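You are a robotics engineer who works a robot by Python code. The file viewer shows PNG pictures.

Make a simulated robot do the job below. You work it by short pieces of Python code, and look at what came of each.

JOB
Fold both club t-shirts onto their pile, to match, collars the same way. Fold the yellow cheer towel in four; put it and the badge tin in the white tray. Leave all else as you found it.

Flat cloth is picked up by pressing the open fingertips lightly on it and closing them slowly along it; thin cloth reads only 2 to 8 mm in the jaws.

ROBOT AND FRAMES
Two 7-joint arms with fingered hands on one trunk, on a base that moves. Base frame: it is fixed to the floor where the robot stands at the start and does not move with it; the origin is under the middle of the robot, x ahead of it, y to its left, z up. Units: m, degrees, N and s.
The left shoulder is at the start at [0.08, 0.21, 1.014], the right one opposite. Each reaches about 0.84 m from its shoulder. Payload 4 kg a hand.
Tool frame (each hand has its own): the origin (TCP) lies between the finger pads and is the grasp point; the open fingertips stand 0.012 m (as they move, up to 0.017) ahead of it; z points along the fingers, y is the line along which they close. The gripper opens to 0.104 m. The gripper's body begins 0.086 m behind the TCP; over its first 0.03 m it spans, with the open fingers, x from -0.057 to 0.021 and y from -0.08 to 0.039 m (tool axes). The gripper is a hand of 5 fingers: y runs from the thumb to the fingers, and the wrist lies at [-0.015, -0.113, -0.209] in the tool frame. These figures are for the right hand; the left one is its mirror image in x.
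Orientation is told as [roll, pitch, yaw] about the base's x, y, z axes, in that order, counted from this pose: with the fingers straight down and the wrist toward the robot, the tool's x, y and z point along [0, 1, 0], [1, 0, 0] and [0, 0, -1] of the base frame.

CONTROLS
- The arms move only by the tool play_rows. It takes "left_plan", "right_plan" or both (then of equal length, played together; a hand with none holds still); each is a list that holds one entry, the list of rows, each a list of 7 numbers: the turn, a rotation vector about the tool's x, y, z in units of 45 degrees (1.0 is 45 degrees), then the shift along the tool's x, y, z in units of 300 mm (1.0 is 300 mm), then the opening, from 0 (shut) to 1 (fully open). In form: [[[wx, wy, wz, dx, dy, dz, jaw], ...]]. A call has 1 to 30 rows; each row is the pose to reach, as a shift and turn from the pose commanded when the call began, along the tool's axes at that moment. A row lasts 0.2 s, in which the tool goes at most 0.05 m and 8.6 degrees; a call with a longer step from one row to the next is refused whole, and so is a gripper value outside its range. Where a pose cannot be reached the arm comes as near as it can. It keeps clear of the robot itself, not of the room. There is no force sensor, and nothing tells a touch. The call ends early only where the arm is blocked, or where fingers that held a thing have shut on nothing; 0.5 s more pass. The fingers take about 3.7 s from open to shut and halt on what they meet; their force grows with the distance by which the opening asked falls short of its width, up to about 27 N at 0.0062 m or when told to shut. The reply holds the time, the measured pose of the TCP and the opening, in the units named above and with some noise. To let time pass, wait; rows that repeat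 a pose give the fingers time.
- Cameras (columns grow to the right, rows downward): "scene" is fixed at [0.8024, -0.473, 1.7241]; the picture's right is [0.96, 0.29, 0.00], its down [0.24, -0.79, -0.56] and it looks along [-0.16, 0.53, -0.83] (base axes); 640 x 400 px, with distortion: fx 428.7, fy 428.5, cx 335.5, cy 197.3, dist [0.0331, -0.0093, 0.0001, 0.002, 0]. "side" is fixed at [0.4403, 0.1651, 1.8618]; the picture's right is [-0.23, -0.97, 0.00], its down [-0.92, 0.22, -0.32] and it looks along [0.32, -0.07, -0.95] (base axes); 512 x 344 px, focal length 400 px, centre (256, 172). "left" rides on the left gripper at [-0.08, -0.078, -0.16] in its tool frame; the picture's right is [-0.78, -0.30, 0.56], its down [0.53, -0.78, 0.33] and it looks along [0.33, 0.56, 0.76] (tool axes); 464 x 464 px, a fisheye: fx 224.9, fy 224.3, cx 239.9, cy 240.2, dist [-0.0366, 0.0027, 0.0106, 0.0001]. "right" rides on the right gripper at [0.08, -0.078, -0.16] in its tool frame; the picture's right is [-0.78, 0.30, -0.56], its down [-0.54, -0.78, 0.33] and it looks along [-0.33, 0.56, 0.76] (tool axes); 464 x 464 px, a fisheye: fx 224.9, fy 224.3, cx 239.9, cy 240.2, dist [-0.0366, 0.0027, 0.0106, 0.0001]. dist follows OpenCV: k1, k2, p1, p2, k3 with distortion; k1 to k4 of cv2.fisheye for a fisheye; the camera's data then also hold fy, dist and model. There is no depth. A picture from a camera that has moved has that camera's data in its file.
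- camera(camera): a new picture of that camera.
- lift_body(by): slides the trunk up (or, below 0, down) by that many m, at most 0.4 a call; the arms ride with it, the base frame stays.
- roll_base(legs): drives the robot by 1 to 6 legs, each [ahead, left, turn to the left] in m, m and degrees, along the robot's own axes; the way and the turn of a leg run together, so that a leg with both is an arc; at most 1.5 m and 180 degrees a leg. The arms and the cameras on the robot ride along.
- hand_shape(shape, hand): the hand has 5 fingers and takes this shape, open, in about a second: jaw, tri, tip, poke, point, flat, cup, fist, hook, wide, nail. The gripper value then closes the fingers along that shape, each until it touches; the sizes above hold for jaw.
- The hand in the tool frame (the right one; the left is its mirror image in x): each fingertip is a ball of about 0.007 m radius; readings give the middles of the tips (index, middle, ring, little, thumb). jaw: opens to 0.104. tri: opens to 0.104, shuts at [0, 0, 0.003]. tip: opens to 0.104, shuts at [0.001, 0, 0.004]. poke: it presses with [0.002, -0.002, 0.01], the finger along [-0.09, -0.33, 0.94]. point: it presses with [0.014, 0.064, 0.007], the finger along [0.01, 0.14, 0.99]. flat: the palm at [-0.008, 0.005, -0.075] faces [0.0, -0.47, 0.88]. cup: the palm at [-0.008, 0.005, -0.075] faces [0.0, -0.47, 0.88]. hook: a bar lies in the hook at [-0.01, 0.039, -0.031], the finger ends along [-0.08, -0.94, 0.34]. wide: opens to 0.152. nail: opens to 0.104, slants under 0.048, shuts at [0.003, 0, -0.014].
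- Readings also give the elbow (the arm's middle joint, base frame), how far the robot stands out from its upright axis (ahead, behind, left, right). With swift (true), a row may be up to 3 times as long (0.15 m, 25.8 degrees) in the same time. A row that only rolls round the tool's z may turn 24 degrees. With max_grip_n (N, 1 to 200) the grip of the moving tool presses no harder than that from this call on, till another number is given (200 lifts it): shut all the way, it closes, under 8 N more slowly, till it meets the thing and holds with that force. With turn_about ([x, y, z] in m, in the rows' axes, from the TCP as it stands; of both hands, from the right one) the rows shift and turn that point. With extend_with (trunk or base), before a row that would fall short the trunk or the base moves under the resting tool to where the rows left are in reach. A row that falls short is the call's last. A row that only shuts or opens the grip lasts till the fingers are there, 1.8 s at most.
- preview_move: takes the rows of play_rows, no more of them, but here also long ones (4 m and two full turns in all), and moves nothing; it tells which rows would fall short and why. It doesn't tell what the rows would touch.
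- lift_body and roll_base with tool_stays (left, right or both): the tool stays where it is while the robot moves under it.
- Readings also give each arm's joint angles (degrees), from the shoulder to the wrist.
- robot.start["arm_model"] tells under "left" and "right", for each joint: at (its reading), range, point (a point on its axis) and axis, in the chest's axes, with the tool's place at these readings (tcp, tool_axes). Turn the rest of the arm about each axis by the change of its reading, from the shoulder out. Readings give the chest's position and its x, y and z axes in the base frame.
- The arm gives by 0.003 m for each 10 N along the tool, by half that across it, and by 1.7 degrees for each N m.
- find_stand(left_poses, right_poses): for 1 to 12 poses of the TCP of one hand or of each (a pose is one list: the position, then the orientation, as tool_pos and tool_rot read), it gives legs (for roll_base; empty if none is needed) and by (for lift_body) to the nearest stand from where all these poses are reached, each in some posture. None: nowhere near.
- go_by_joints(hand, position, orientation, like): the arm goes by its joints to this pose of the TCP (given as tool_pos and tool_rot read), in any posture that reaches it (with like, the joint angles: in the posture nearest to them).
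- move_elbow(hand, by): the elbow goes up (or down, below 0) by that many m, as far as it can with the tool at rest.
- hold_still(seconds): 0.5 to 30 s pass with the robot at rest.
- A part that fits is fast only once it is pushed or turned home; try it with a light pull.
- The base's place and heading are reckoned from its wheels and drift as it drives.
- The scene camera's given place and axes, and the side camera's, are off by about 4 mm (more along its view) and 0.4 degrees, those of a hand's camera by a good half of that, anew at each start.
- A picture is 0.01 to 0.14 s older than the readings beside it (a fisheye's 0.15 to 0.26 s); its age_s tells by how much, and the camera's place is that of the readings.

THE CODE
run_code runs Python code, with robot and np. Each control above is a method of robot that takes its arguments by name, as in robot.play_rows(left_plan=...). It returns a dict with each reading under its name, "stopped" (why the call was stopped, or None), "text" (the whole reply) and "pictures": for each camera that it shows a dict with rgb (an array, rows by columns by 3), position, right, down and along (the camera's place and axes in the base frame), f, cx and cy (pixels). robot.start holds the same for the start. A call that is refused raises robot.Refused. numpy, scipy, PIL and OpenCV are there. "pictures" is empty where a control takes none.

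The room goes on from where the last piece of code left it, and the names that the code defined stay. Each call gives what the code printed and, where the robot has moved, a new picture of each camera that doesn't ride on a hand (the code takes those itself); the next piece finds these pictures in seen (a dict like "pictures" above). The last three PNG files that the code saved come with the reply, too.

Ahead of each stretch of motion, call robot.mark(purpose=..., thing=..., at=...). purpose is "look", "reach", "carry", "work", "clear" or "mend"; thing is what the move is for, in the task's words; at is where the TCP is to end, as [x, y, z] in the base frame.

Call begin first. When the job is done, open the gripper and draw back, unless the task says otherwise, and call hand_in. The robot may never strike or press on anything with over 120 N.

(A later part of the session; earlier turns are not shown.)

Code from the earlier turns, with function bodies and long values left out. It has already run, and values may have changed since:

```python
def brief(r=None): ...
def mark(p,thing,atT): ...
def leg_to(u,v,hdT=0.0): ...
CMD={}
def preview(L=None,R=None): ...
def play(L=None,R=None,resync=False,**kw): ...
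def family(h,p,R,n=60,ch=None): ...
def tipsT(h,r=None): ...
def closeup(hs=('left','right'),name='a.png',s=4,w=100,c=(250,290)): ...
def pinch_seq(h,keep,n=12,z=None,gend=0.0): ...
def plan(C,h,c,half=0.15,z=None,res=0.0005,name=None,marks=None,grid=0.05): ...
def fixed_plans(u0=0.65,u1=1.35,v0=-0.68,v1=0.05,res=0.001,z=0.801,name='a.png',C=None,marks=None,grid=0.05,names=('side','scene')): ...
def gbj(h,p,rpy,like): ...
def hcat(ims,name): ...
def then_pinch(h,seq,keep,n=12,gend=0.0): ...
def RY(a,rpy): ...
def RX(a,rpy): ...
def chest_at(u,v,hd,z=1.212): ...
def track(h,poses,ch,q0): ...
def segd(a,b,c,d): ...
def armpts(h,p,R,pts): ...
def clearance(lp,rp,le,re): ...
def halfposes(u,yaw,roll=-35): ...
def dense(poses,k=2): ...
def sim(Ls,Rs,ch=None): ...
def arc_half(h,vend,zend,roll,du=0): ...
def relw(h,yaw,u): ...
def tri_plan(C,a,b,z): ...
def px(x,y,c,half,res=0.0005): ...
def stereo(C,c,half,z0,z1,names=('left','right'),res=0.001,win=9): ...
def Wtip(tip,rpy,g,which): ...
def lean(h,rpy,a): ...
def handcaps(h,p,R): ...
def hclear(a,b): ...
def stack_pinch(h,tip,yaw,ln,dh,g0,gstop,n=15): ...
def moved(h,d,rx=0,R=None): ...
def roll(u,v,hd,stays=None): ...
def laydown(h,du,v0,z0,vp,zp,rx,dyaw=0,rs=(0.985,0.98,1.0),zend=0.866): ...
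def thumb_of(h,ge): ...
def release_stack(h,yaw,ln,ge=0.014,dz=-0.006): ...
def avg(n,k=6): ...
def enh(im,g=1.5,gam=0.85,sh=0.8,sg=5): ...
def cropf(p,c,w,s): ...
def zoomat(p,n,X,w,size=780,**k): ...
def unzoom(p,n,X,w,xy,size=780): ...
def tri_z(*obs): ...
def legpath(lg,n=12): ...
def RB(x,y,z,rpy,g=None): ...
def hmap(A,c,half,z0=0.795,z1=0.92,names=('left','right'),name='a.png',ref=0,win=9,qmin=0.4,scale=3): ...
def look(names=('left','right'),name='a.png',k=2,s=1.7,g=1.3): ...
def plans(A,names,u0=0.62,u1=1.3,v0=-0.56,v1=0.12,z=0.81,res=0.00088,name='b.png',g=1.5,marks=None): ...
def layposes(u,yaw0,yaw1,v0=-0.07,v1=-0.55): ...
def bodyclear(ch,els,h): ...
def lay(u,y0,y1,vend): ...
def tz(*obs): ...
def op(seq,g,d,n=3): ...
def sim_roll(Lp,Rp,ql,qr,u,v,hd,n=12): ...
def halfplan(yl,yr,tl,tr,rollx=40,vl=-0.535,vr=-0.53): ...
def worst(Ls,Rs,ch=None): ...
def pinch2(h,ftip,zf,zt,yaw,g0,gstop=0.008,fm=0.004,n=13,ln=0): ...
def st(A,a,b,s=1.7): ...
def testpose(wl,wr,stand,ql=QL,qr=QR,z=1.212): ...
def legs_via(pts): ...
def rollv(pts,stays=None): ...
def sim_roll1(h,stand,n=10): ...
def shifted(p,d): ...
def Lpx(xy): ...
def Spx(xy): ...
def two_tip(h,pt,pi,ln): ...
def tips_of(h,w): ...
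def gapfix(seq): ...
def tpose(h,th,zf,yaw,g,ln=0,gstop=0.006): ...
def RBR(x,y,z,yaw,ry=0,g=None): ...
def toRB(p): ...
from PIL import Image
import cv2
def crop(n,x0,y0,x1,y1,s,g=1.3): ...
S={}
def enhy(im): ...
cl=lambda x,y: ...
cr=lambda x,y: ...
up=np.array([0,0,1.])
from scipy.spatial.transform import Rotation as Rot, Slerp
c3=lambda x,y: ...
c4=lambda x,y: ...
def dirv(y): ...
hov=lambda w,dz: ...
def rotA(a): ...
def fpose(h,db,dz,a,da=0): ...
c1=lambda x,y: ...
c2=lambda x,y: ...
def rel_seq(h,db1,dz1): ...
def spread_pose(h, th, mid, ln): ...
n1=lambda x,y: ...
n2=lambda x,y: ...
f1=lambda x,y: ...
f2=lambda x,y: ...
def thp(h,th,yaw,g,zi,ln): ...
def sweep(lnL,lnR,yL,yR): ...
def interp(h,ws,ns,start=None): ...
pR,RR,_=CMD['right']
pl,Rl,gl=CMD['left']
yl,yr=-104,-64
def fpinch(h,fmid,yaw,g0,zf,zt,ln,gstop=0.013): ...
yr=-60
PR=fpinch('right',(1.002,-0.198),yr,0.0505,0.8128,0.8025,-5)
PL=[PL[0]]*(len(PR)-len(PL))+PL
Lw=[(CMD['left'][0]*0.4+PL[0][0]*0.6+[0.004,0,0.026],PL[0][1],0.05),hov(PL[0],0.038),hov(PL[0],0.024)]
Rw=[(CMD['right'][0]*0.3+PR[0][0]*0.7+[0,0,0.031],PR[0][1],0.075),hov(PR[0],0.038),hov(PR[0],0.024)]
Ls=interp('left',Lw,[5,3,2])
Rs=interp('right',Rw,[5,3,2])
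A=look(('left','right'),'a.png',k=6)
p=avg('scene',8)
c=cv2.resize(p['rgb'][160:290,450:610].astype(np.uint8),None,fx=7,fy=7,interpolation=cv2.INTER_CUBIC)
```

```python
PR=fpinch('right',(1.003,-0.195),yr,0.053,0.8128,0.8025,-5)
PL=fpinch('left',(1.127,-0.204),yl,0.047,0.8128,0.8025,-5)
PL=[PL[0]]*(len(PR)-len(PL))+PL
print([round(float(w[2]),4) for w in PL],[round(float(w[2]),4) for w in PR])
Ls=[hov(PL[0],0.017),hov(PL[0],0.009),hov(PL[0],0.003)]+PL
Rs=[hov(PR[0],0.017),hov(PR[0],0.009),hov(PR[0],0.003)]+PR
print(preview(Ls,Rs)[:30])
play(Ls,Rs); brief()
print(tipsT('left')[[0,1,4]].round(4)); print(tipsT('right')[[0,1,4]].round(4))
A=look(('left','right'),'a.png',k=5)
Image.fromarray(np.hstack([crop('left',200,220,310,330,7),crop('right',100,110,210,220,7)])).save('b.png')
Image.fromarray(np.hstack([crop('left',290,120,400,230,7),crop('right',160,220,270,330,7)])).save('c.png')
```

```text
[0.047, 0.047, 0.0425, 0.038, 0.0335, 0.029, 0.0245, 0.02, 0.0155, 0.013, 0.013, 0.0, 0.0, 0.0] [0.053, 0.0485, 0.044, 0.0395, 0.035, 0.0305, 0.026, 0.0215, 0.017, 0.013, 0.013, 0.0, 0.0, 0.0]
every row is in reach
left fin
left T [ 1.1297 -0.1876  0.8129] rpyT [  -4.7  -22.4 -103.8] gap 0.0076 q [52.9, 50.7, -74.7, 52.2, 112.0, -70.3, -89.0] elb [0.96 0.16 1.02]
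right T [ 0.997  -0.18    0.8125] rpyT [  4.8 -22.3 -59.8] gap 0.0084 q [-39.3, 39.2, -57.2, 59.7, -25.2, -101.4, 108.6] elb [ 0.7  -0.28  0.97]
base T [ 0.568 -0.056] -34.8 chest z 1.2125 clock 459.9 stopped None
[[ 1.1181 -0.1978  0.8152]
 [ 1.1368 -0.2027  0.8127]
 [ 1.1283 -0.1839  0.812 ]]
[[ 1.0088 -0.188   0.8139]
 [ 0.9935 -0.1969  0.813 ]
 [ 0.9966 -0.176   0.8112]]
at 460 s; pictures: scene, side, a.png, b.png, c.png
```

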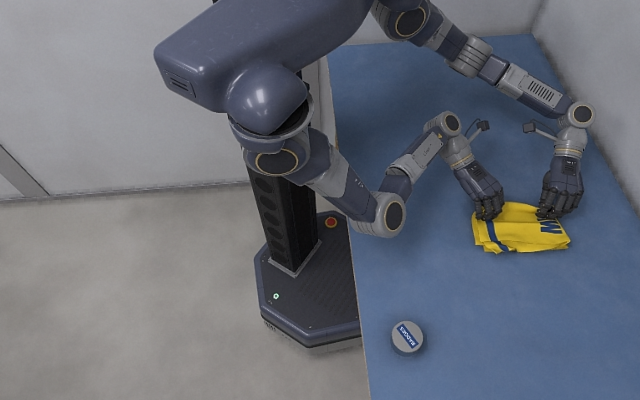

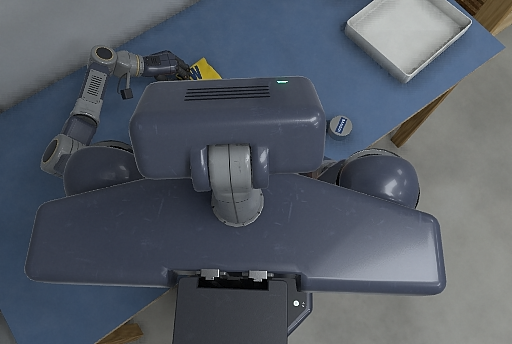

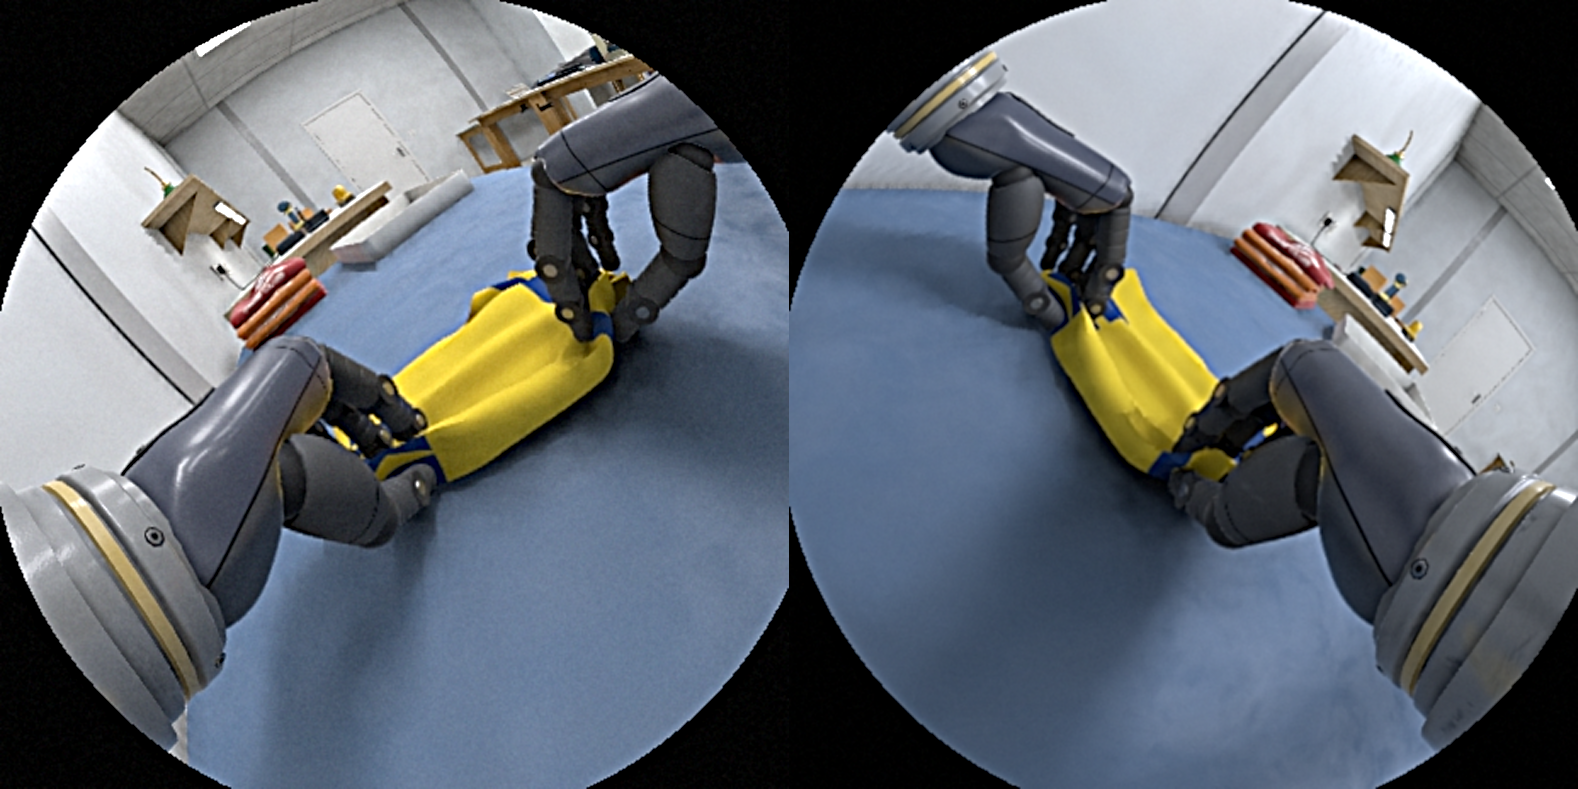

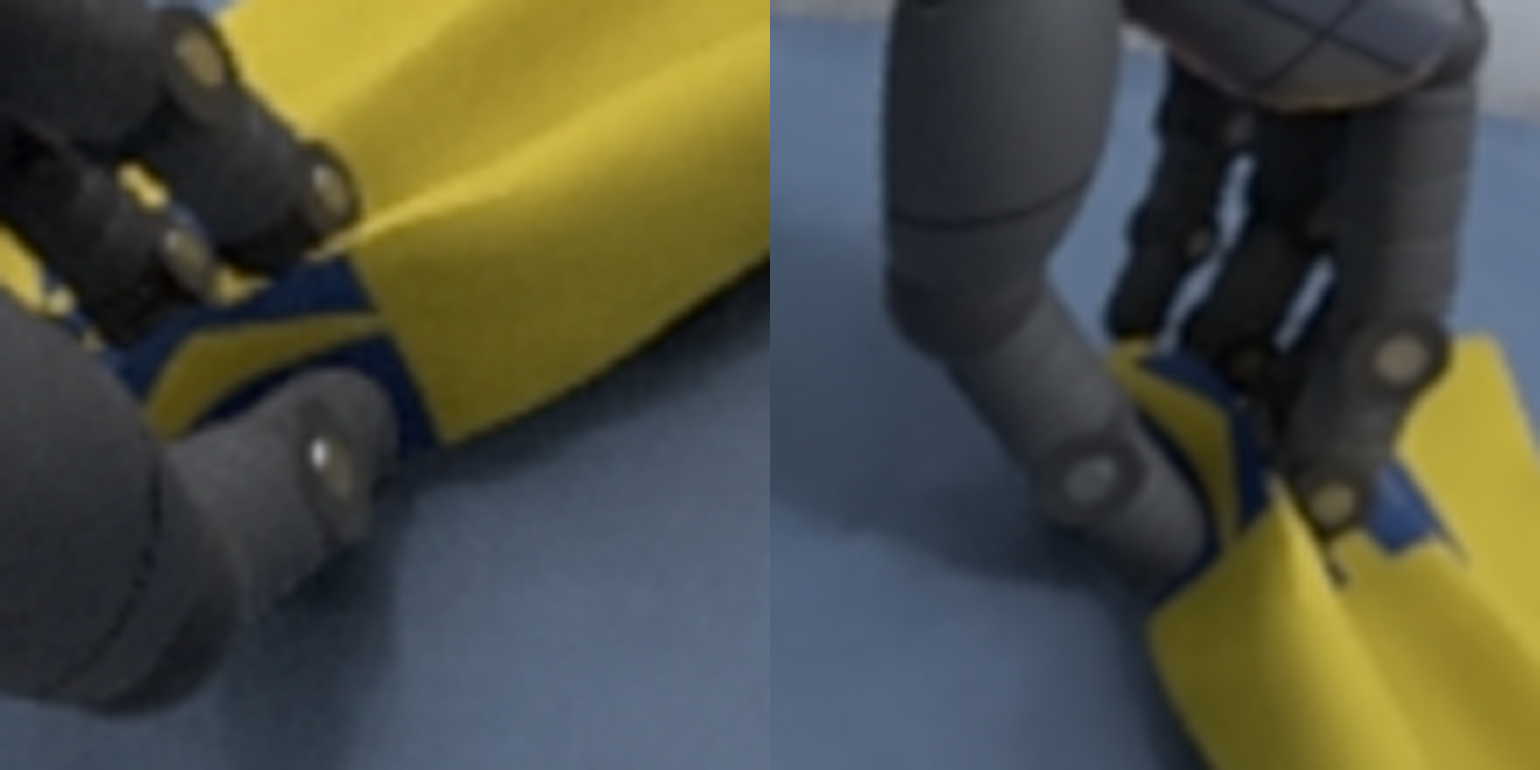

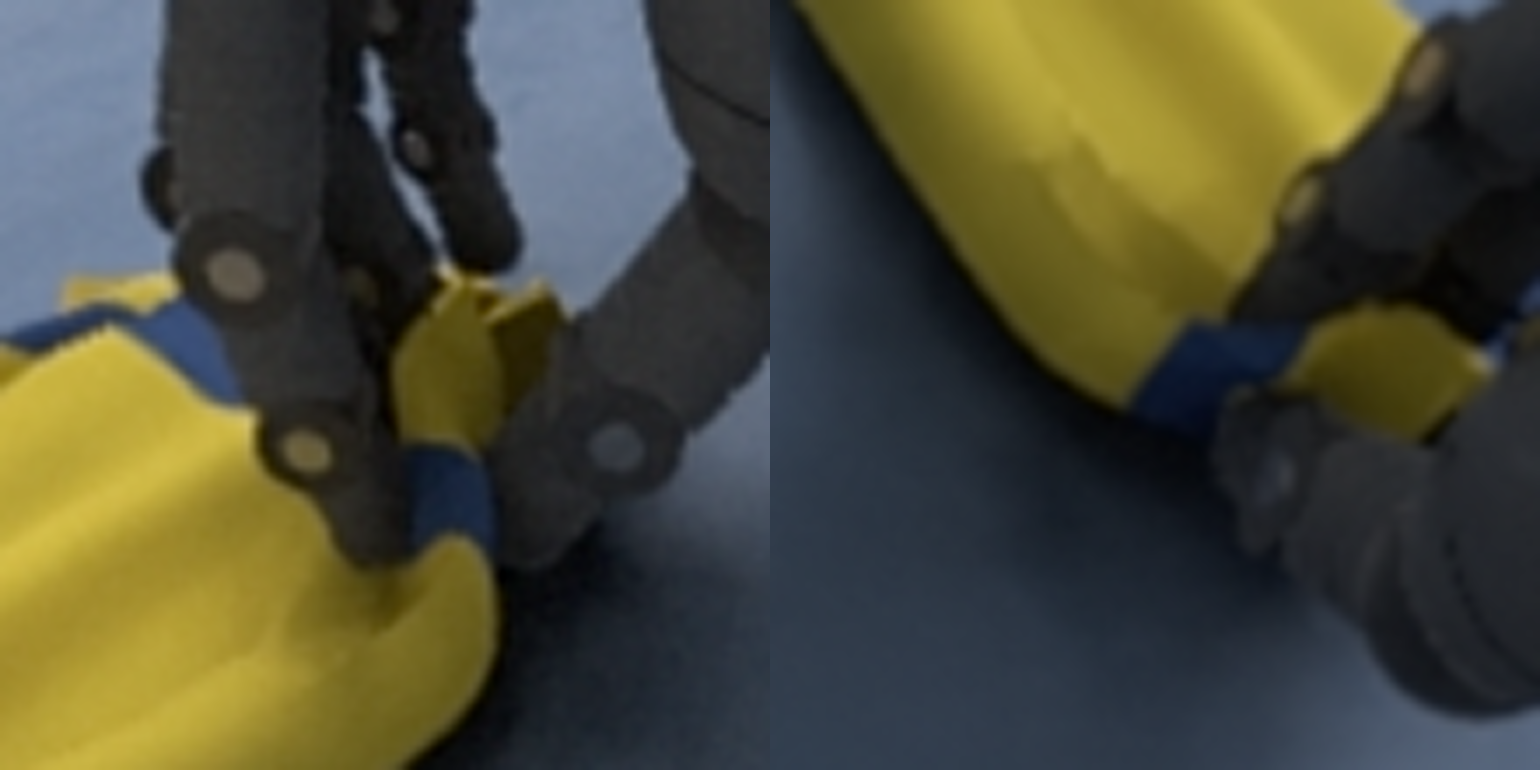

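```python
PL0,RL0,_=CMD['left']; PR0,RR0,_=CMD['right']
PL0=PL0.copy(); PR0=PR0.copy(); PL0[2]=0.812; PR0[2]=0.812
ax=np.radians(-2.0); eu=np.array([np.cos(ax),np.sin(ax),0]); ev=np.array([-np.sin(ax),np.cos(ax),0])
lift=[(0,0.004,1),(0.002,0.013,3),(0.008,0.028,6),(0.018,0.048,10),(0.032,0.070,14),(0.048,0.094,17),(0.064,0.118,19),(0.078,0.142,20),(0.089,0.163,20),(0.096,0.178,20),(0.099,0.185,20)]
LL=[fpose('left',*a) for a in lift]; RL=[fpose('right',*a) for a in lift]
print(preview(LL,RL)[:30]); sim(LL,RL)
mark('carry','yellow cheer towel',(0.97,-0.86,0.82))
play(LL[:5],RL[:5]); brief()
A=look(('left','right'),'a.png',k=3)
p=avg('scene',5); c=cv2.resize(p['rgb'][150:280,450:610].astype(np.uint8),None,fx=7,fy=7,interpolation=cv2.INTER_CUBIC)
Image.fromarray(np.clip(c*1.2,0,255).astype(np.uint8)).save('b.png')
```

```text
every row is in reach
left fin
left err 0.0001 margin 40 lowest elbow [0.97 0.16 1.02] end q [ 33.  80. -75.  57. 108. -75. -47.] elb [1.05 0.08 1.16]
right err 0.0002 margin 3 lowest elbow [ 0.68 -0.32  0.97] end q [ -18.   44.  -41.   98.  -13. -112.   80.] elb [ 0.7  -0.35  0.99]
clear 0.062
left T [ 1.1283 -0.2186  0.8823] rpyT [  -7.9   -8.5 -103. ] gap 0.0057 q [46.9, 63.9, -78.6, 61.6, 105.5, -69.5, -62.9] elb [1.01 0.14 1.08]
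right T [ 0.9961 -0.2119  0.8819] rpyT [ 12.2 -10.3 -62.2] gap 0.0059 q [-25.2, 37.3, -53.5, 82.7, -20.1, -103.5, 98.1] elb [ 0.68 -0.32  0.97]
base T [ 0.568 -0.056] -34.8 chest z 1.2125 clock 461.6 stopped None
at 462 s; pictures: scene, side, a.png, b.png
```

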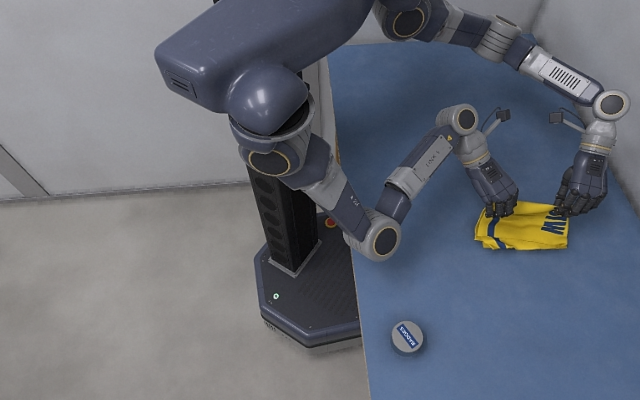

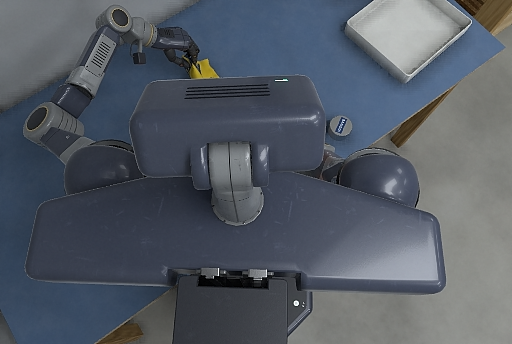

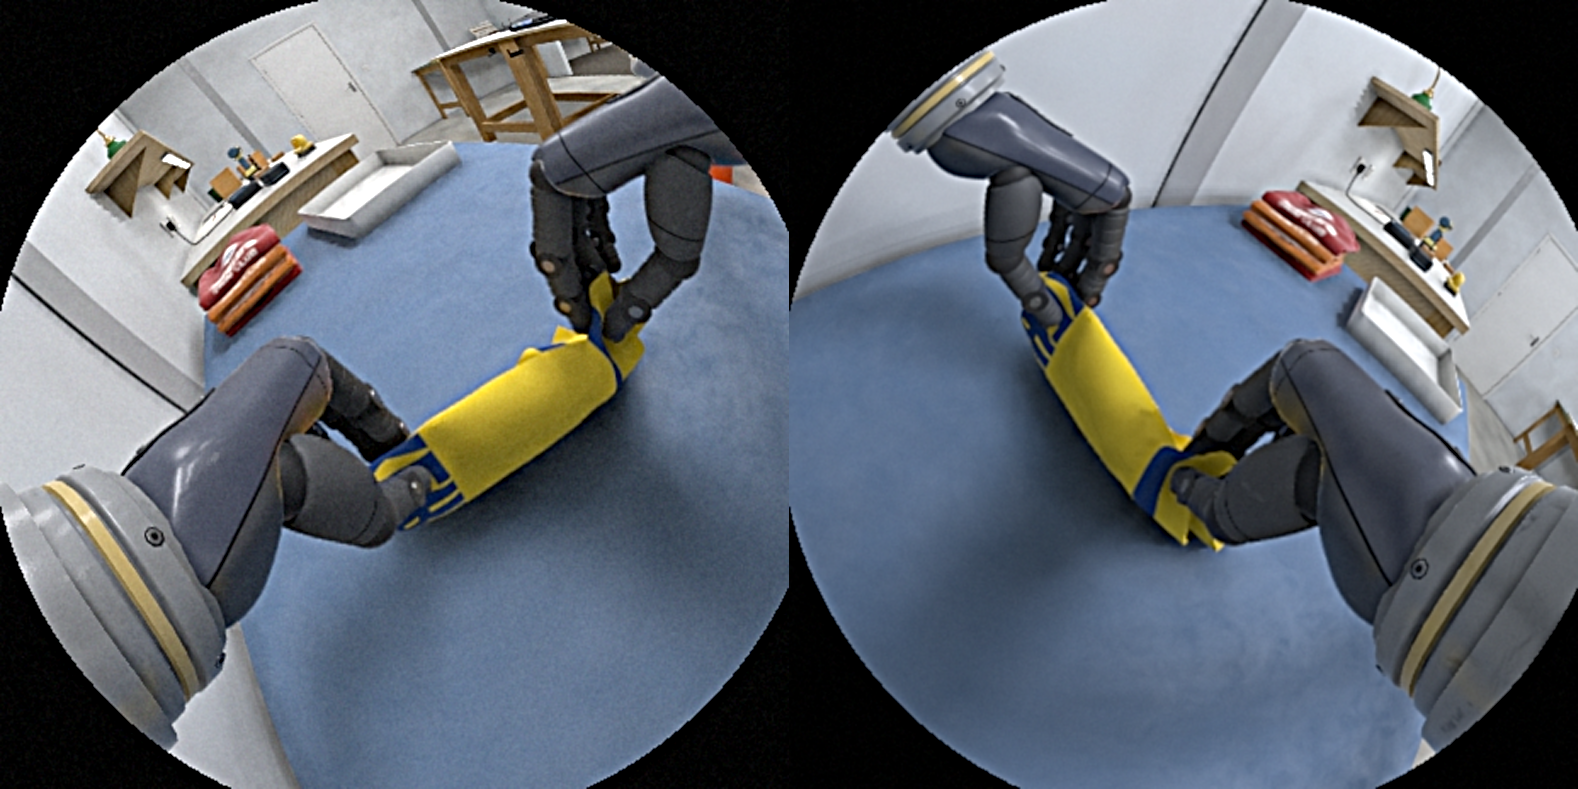

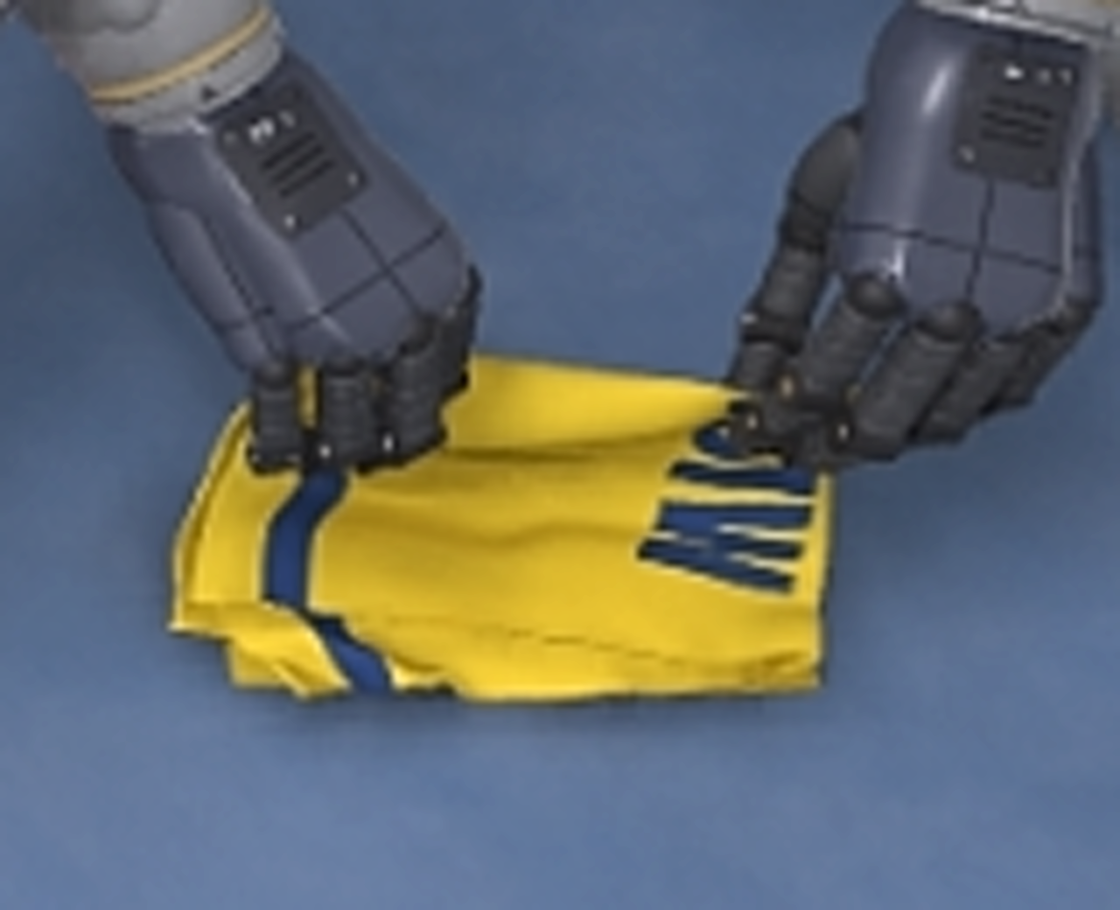

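```python
TC=np.array([0.907,-0.886]); TA=7.5
Mid0=0.5*(PL0+PR0)
def pair(mid,axis,roll,dyl=0,dyr=0,spread=0):
    Rz=Rot.from_euler('z',axis+2,degrees=True).as_matrix()
    out=[]
    for h,p,R,dy,s in (('left',PL0,RL0,dyl,1),('right',PR0,RR0,dyr,-1)):
        Rr=Rz@rotA(roll)@Rot.from_euler('z',dy,degrees=True).as_matrix()@R
        out.append((np.array(mid)+Rz@(p-Mid0+eu*spread*s/2),Rr,0.0))
    return out
def trayp(a,b,z):
    t=np.radians(TA); return np.array([TC[0]+a*np.cos(t)-b*np.sin(t),TC[1]+a*np.sin(t)+b*np.cos(t),z])
r=S['r']; ql=r['left_joint angles']; qr=r['right_joint angles']
for stand in ((0.50,-0.68,-35),(0.46,-0.70,-22),(0.43,-0.70,-12),(0.40,-0.70,-15),(0.42,-0.64,-22)):
    print(stand, 'tin rel',np.round(Rot.from_euler('z',-stand[2],degrees=True).apply([0.73-stand[0],-0.477-stand[1],0])[:2],2))
    for b,z,ro in ((-0.09,0.995,22),(-0.105,0.92,20),(-0.02,0.82,10)):
        wl,wr=pair(trayp(0.003,b,z),TA,ro)
        t=testpose(wl,wr,stand,ql,qr); print('   ',[float(x) for x in t[:6]],t[6],t[7],t[8],t[9])
```

```text
(0.5, -0.68, -35) tin rel [0.07 0.3 ]
    [0.0, 0.0, 43.0, 9.0, 0.062, 0.062] [ 0.98 -0.56  1.16] [ 0.55 -1.01  0.96] [ 29.  81. -80.  70.  99. -64. -20.] [   9.   34.  -45.  117.   -1. -106.   61.]
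    [0.0001, 0.0, 52.0, 26.0, 0.062, 0.062] [ 0.97 -0.57  1.12] [ 0.49 -0.98  0.93] [ 27.  72. -83.  65.  96. -56. -26.] [ 19.  20. -54. 113. -10. -89.  58.]
    [0.0001, 0.0001, 57.0, 41.0, 0.062, 0.062] [ 0.91 -0.47  1.02] [ 0.43 -0.91  0.91] [ 50.  51. -88.  76.  92. -47. -47.] [ 17.   1. -69. 101. -43. -74.  74.]
(0.46, -0.7, -22) tin rel [0.17 0.31]
    [0.0, 0.0, 41.0, 6.0, 0.062, 0.062] [ 0.91 -0.59  1.17] [ 0.56 -1.02  0.95] [  7.  83. -77.  46. 105. -68. -36.] [  15.   31.  -43.  120.   -7. -109.   62.]
    [0.0, 0.0001, 38.0, 24.0, 0.062, 0.062] [ 0.89 -0.6   1.13] [ 0.49 -0.99  0.92] [  4.  75. -77.  40. 104. -62. -44.] [ 26.  16. -51. 115. -15. -91.  59.]
    [0.0002, 0.0, 53.0, 37.0, 0.062, 0.062] [ 0.86 -0.5   1.04] [ 0.44 -0.93  0.91] [ 25.  56. -79.  55. 103. -52. -61.] [ 20.   1. -65. 101. -45. -78.  78.]
(0.43, -0.7, -12) tin rel [0.25 0.28]
    [0.0029, 0.0003, 3.0, 6.0, 0.062, 0.062] [ 0.81 -0.66  1.2 ] [ 0.56 -1.01  0.94] [-21.  88. -73.   5. 110. -76. -58.] [  24.   29.  -40.  121.   -8. -109.   59.]
    [0.0127, 0.0, 3.0, 25.0, 0.062, 0.062] [ 0.81 -0.66  1.16] [ 0.49 -0.97  0.92] [-21.  80. -72.   5. 111. -67. -63.] [ 34.  13. -47. 117. -17. -90.  56.]
    [0.0002, 0.0001, 25.0, 39.0, 0.062, 0.062] [ 0.81 -0.55  1.07] [ 0.43 -0.92  0.91] [ -1.  63. -70.  27. 113. -59. -75.] [ 27.  -3. -59. 103. -48. -76.  76.]
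(0.4, -0.7, -15) tin rel [0.26 0.3 ]
    [0.0131, 0.0, 3.0, 9.0, 0.062, 0.062] [ 0.8  -0.65  1.2 ] [ 0.55 -1.02  0.96] [-16.  88. -73.   5. 110. -75. -59.] [  18.   35.  -40.  112.   -6. -106.   63.]
    [0.0227, 0.0002, 3.0, 25.0, 0.062, 0.062] [ 0.79 -0.66  1.16] [ 0.49 -1.    0.93] [-17.  80. -72.   5. 111. -67. -64.] [ 26.  22. -47. 109. -13. -90.  62.]
    [0.0002, 0.0002, 14.0, 33.0, 0.062, 0.062] [ 0.8  -0.58  1.08] [ 0.45 -0.96  0.92] [ -2.  65. -68.  16. 115. -63. -82.] [ 18.  11. -61.  95. -38. -82.  82.]
(0.42, -0.64, -22) tin rel [0.23 0.27]
    [0.0068, 0.0001, 3.0, 14.0, 0.062, 0.062] [ 0.83 -0.64  1.2 ] [ 0.53 -0.98  0.96] [-15.  88. -73.   5. 109. -73. -54.] [  21.   36.  -39.  109.    1. -101.   57.]
    [0.0169, 0.0, 3.0, 30.0, 0.062, 0.062] [ 0.82 -0.64  1.16] [ 0.48 -0.96  0.93] [-15.  80. -72.   5. 110. -64. -60.] [ 28.  25. -46. 105.  -6. -85.  55.]
    [0.0001, 0.0, 25.0, 42.0, 0.062, 0.062] [ 0.83 -0.53  1.07] [ 0.43 -0.9   0.91] [  5.  62. -70.  27. 111. -55. -72.] [ 24.   9. -61.  97. -36. -73.  73.]
at 462 s; pictures: none, as the robot has not moved
```

```python
stand=(0.50,-0.68,-34.8)
d=np.array([0.568-stand[0],-0.056-stand[1],0])
Mc=trayp(0.003,-0.075,1.008)+d; print(Mc)
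Mn=0.5*(CMD['left'][0]+CMD['right'][0]); print(Mn)
pts=[(Mn+[-0.002,-0.016,0.024],-1.5,17),(Mn+[-0.007,-0.034,0.049],-0.5,20),(Mn+[-0.016,-0.054,0.073],1.2,22),(Mn+[-0.030,-0.075,0.094],3.2,24),(Mn+[-0.047,-0.095,0.110],5.2,26),(Mn+[-0.062,-0.110,0.121],6.7,27),(Mc,7.5,28)]
P=[pair(m,a,ro) for m,a,ro in pts]; Ls=[p[0] for p in P]; Rs=[p[1] for p in P]
print(preview(Ls,Rs)[:30]); sim(Ls,Rs)
print(np.round(legpath(leg_to(*stand)),3)[[0,5,11]], leg_to(*stand))
```

```text
[ 0.9877638  -0.33596679  1.008     ]
[ 1.06150824 -0.21458165  0.882     ]
every row is in reach
left fin
left err 0.0001 margin 39 lowest elbow [1.03 0.13 1.1 ] end q [ 28.  85. -81.  69. 101. -70. -17.] elb [1.05 0.05 1.18]
right err 0.0001 margin 4 lowest elbow [ 0.63 -0.39  0.96] end q [   5.   36.  -39.  118.    4. -111.   63.] elb [ 0.63 -0.39  0.96]
clear 0.062
[[  0.56   -0.11  -35.      0.562]
 [  0.53   -0.37  -35.      0.533]
 [  0.5    -0.68  -35.      0.5  ]] [0.3006087741603247, -0.5507462916398863, 0.05000000000000325]
at 462 s; pictures: scene, side
```

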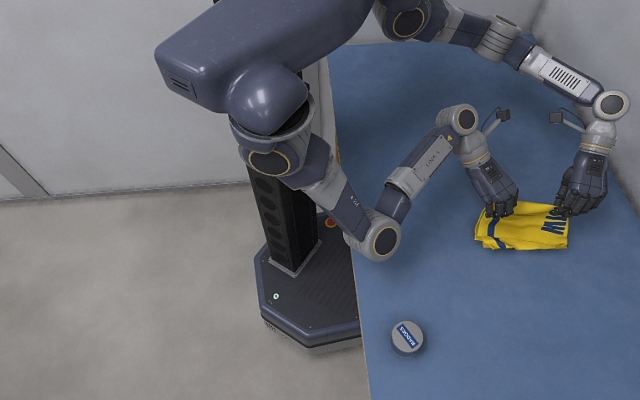

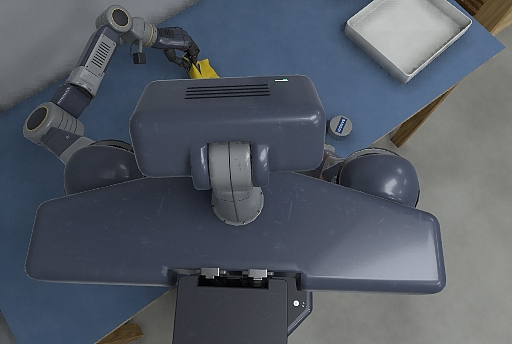

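```python
play(Ls,Rs); brief()
A=look(('left','right'),'a.png',k=3)
p=avg('scene',5); c=cv2.resize(p['rgb'][170:330,440:620].astype(np.uint8),None,fx=6,fy=6,interpolation=cv2.INTER_CUBIC)
Image.fromarray(np.clip(c*1.2,0,255).astype(np.uint8)).save('b.png')
```

```text
left T [ 1.0543 -0.3302  1.0078] rpyT [-10.5   5.3 -93.5] gap 0.0054 q [28.4, 84.9, -80.4, 69.5, 100.7, -69.7, -16.8] elb [1.05 0.05 1.18]
right T [ 0.9215 -0.3442  1.0076] rpyT [ 19.3   2.1 -53.2] gap 0.0059 q [3.8, 36.2, -38.5, 117.6, 3.7, -111.4, 63.5] elb [ 0.63 -0.39  0.96]
base T [ 0.568 -0.056] -34.8 chest z 1.2114 clock 464.7 stopped None
at 465 s; pictures: scene, side, a.png, b.png
```

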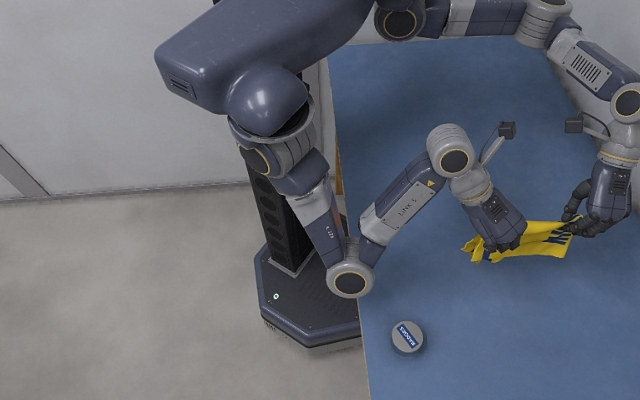

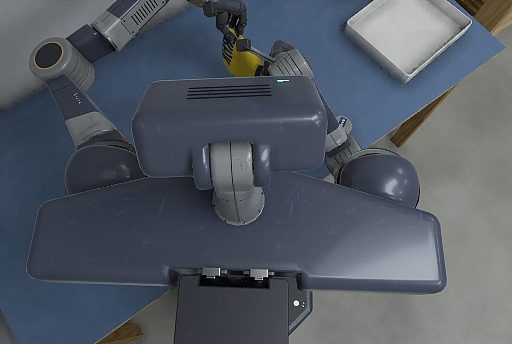

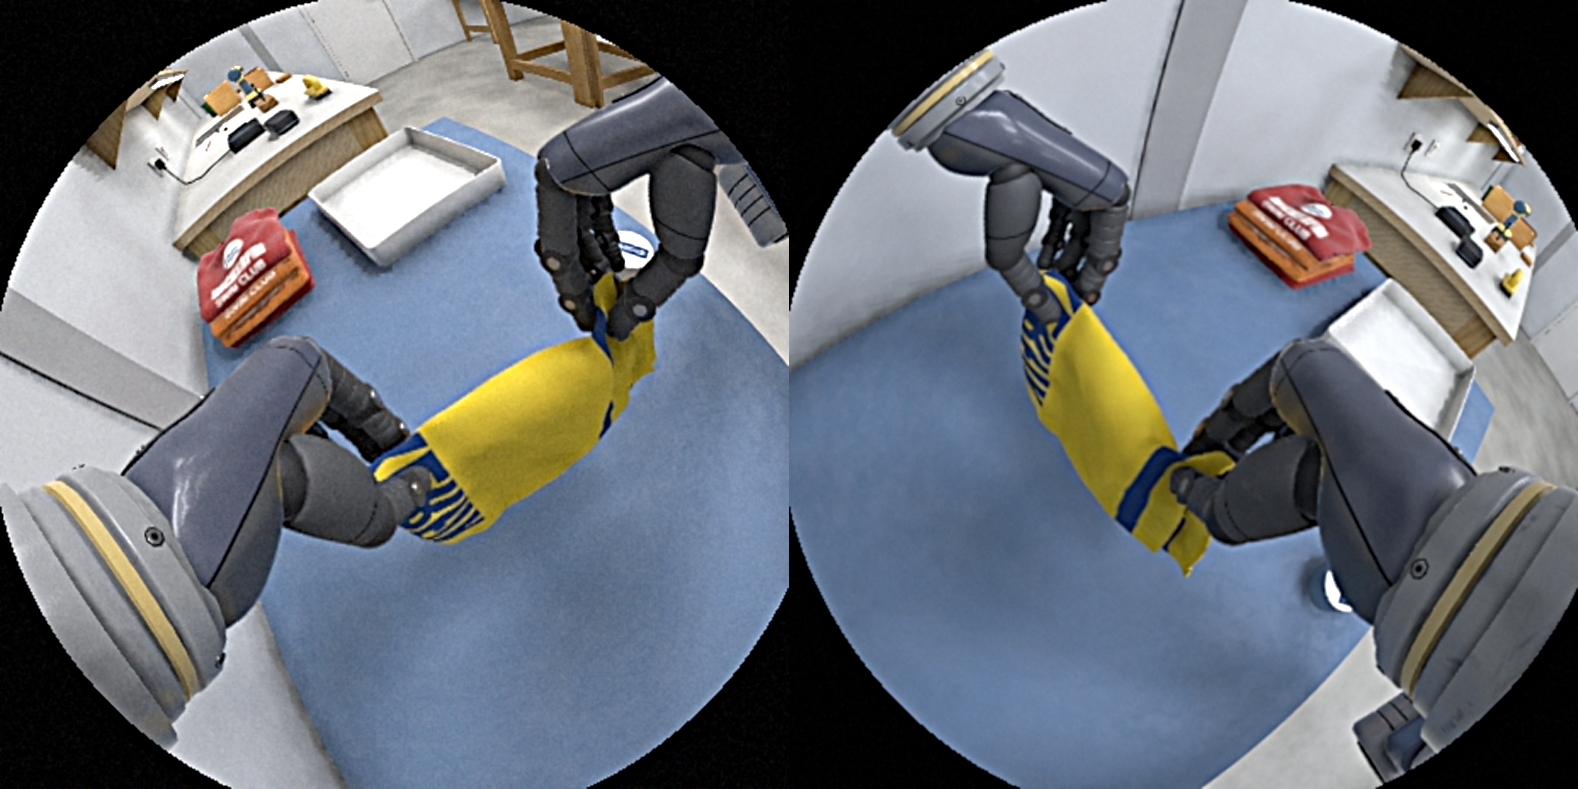

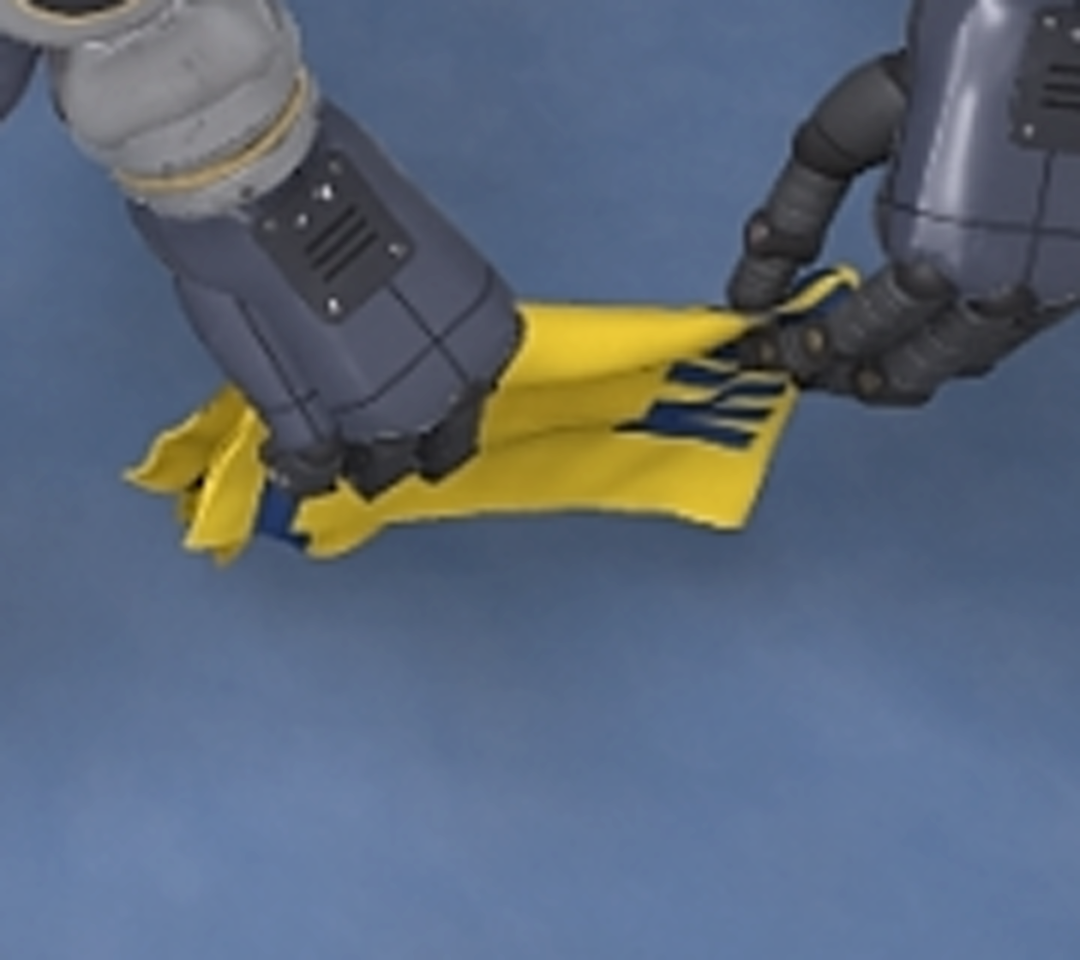

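```python
print('near bottom',st(A,(653,372),(1187,575)))
mark('carry','yellow cheer towel',tuple(trayp(0.07,-0.075,1.008)))
roll(*stand); brief()
A=look(('left','right'),'a.png',k=5)
plans(A,('left','right'),0.72,1.10,-1.10,-0.68,0.86,0.00055,'b.png',1.0,marks=None)
```

```text
near bottom (array([ 0.873, -0.338,  0.911]), array([1.4, 1.4]))
left T [ 0.962  -0.9611  1.0078] rpyT [-10.4   5.4 -94. ] gap 0.0054 q [28.6, 85.0, -80.4, 70.0, 100.6, -69.7, -16.6] elb [ 0.96 -0.57  1.18]
right T [ 0.8297 -0.9744  1.0074] rpyT [ 19.4   2.2 -53.6] gap 0.0059 q [3.8, 36.2, -38.5, 117.7, 3.6, -111.5, 63.5] elb [ 0.54 -1.01  0.96]
base T [ 0.478 -0.683] -35.4 chest z 1.2114 clock 468.2 stopped None
at 469 s; pictures: scene, side, a.png, b.png
```

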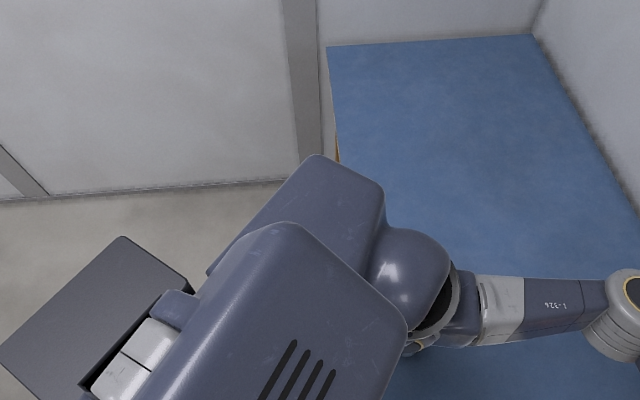

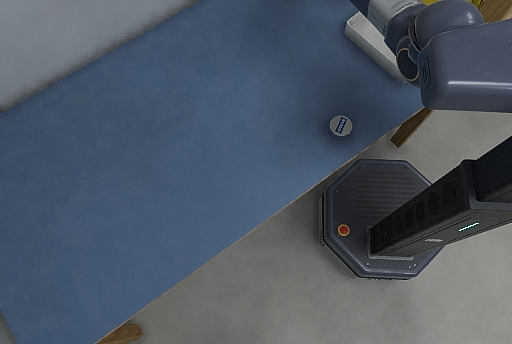

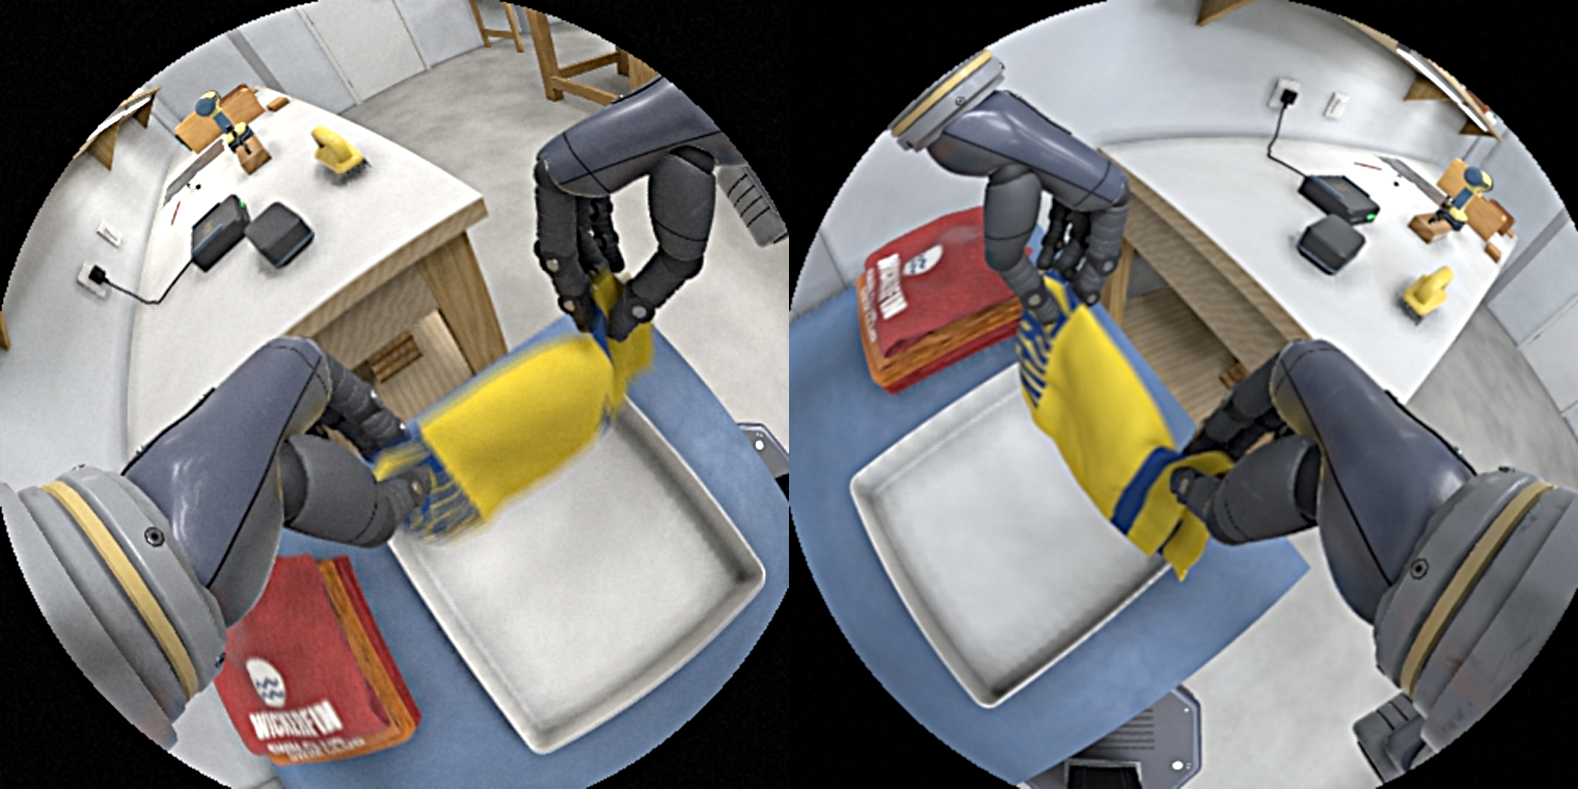

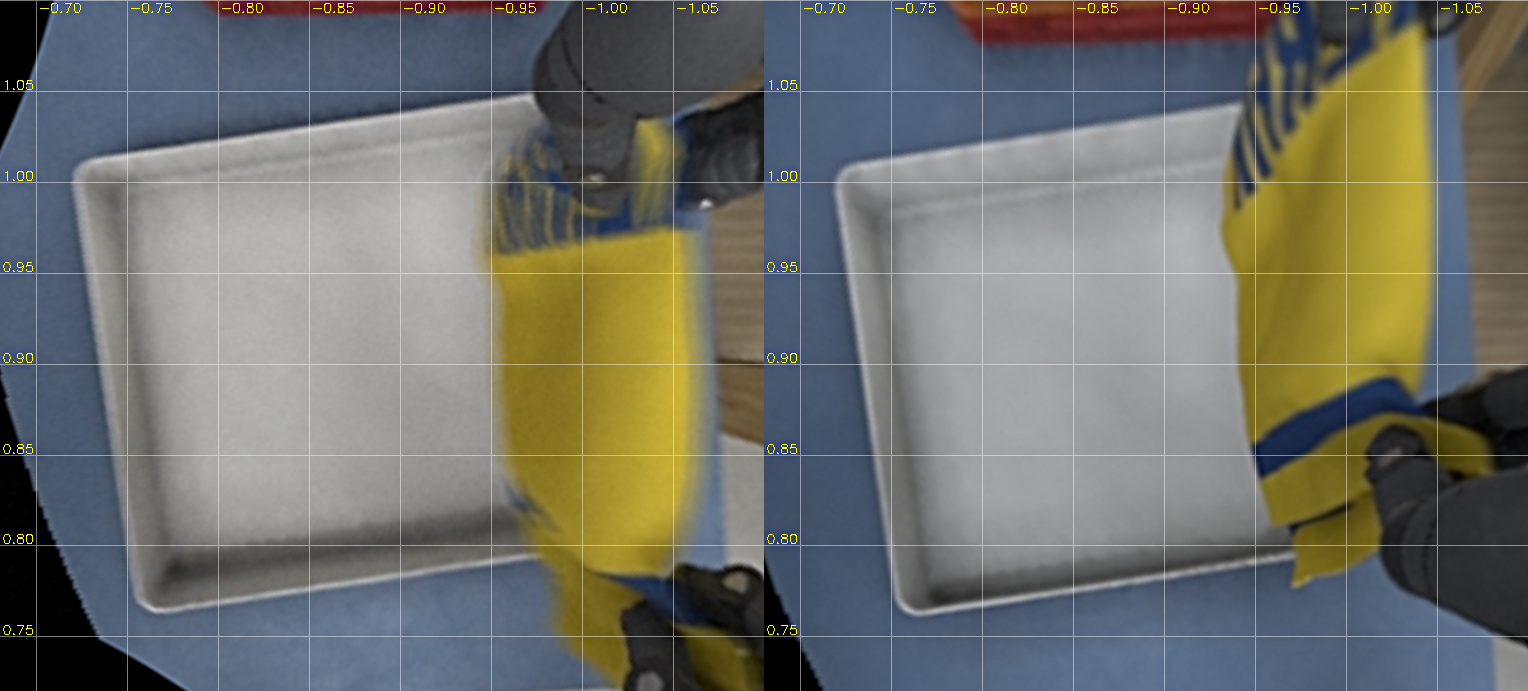

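```python
A=look(('left','right'),'a.png',k=2)
Image.fromarray(np.hstack([crop('left',310,150,420,280,7),crop('right',160,240,270,370,7)])).save('b.png')
Image.fromarray(np.hstack([crop('left',210,230,320,340,7),crop('right',110,150,220,290,7)[:770]])).save('c.png')
print('rim A',st(A,(541,754),(850,487)),'rim B',st(A,(765,575),(990,709)))
```

```text
rim A (array([ 1.013, -0.709,  0.838]), array([0.7, 0.6])) rim B (array([ 0.759, -0.754,  0.846]), array([0.8, 0.7]))
at 471 s; pictures: a.png, b.png, c.png
```

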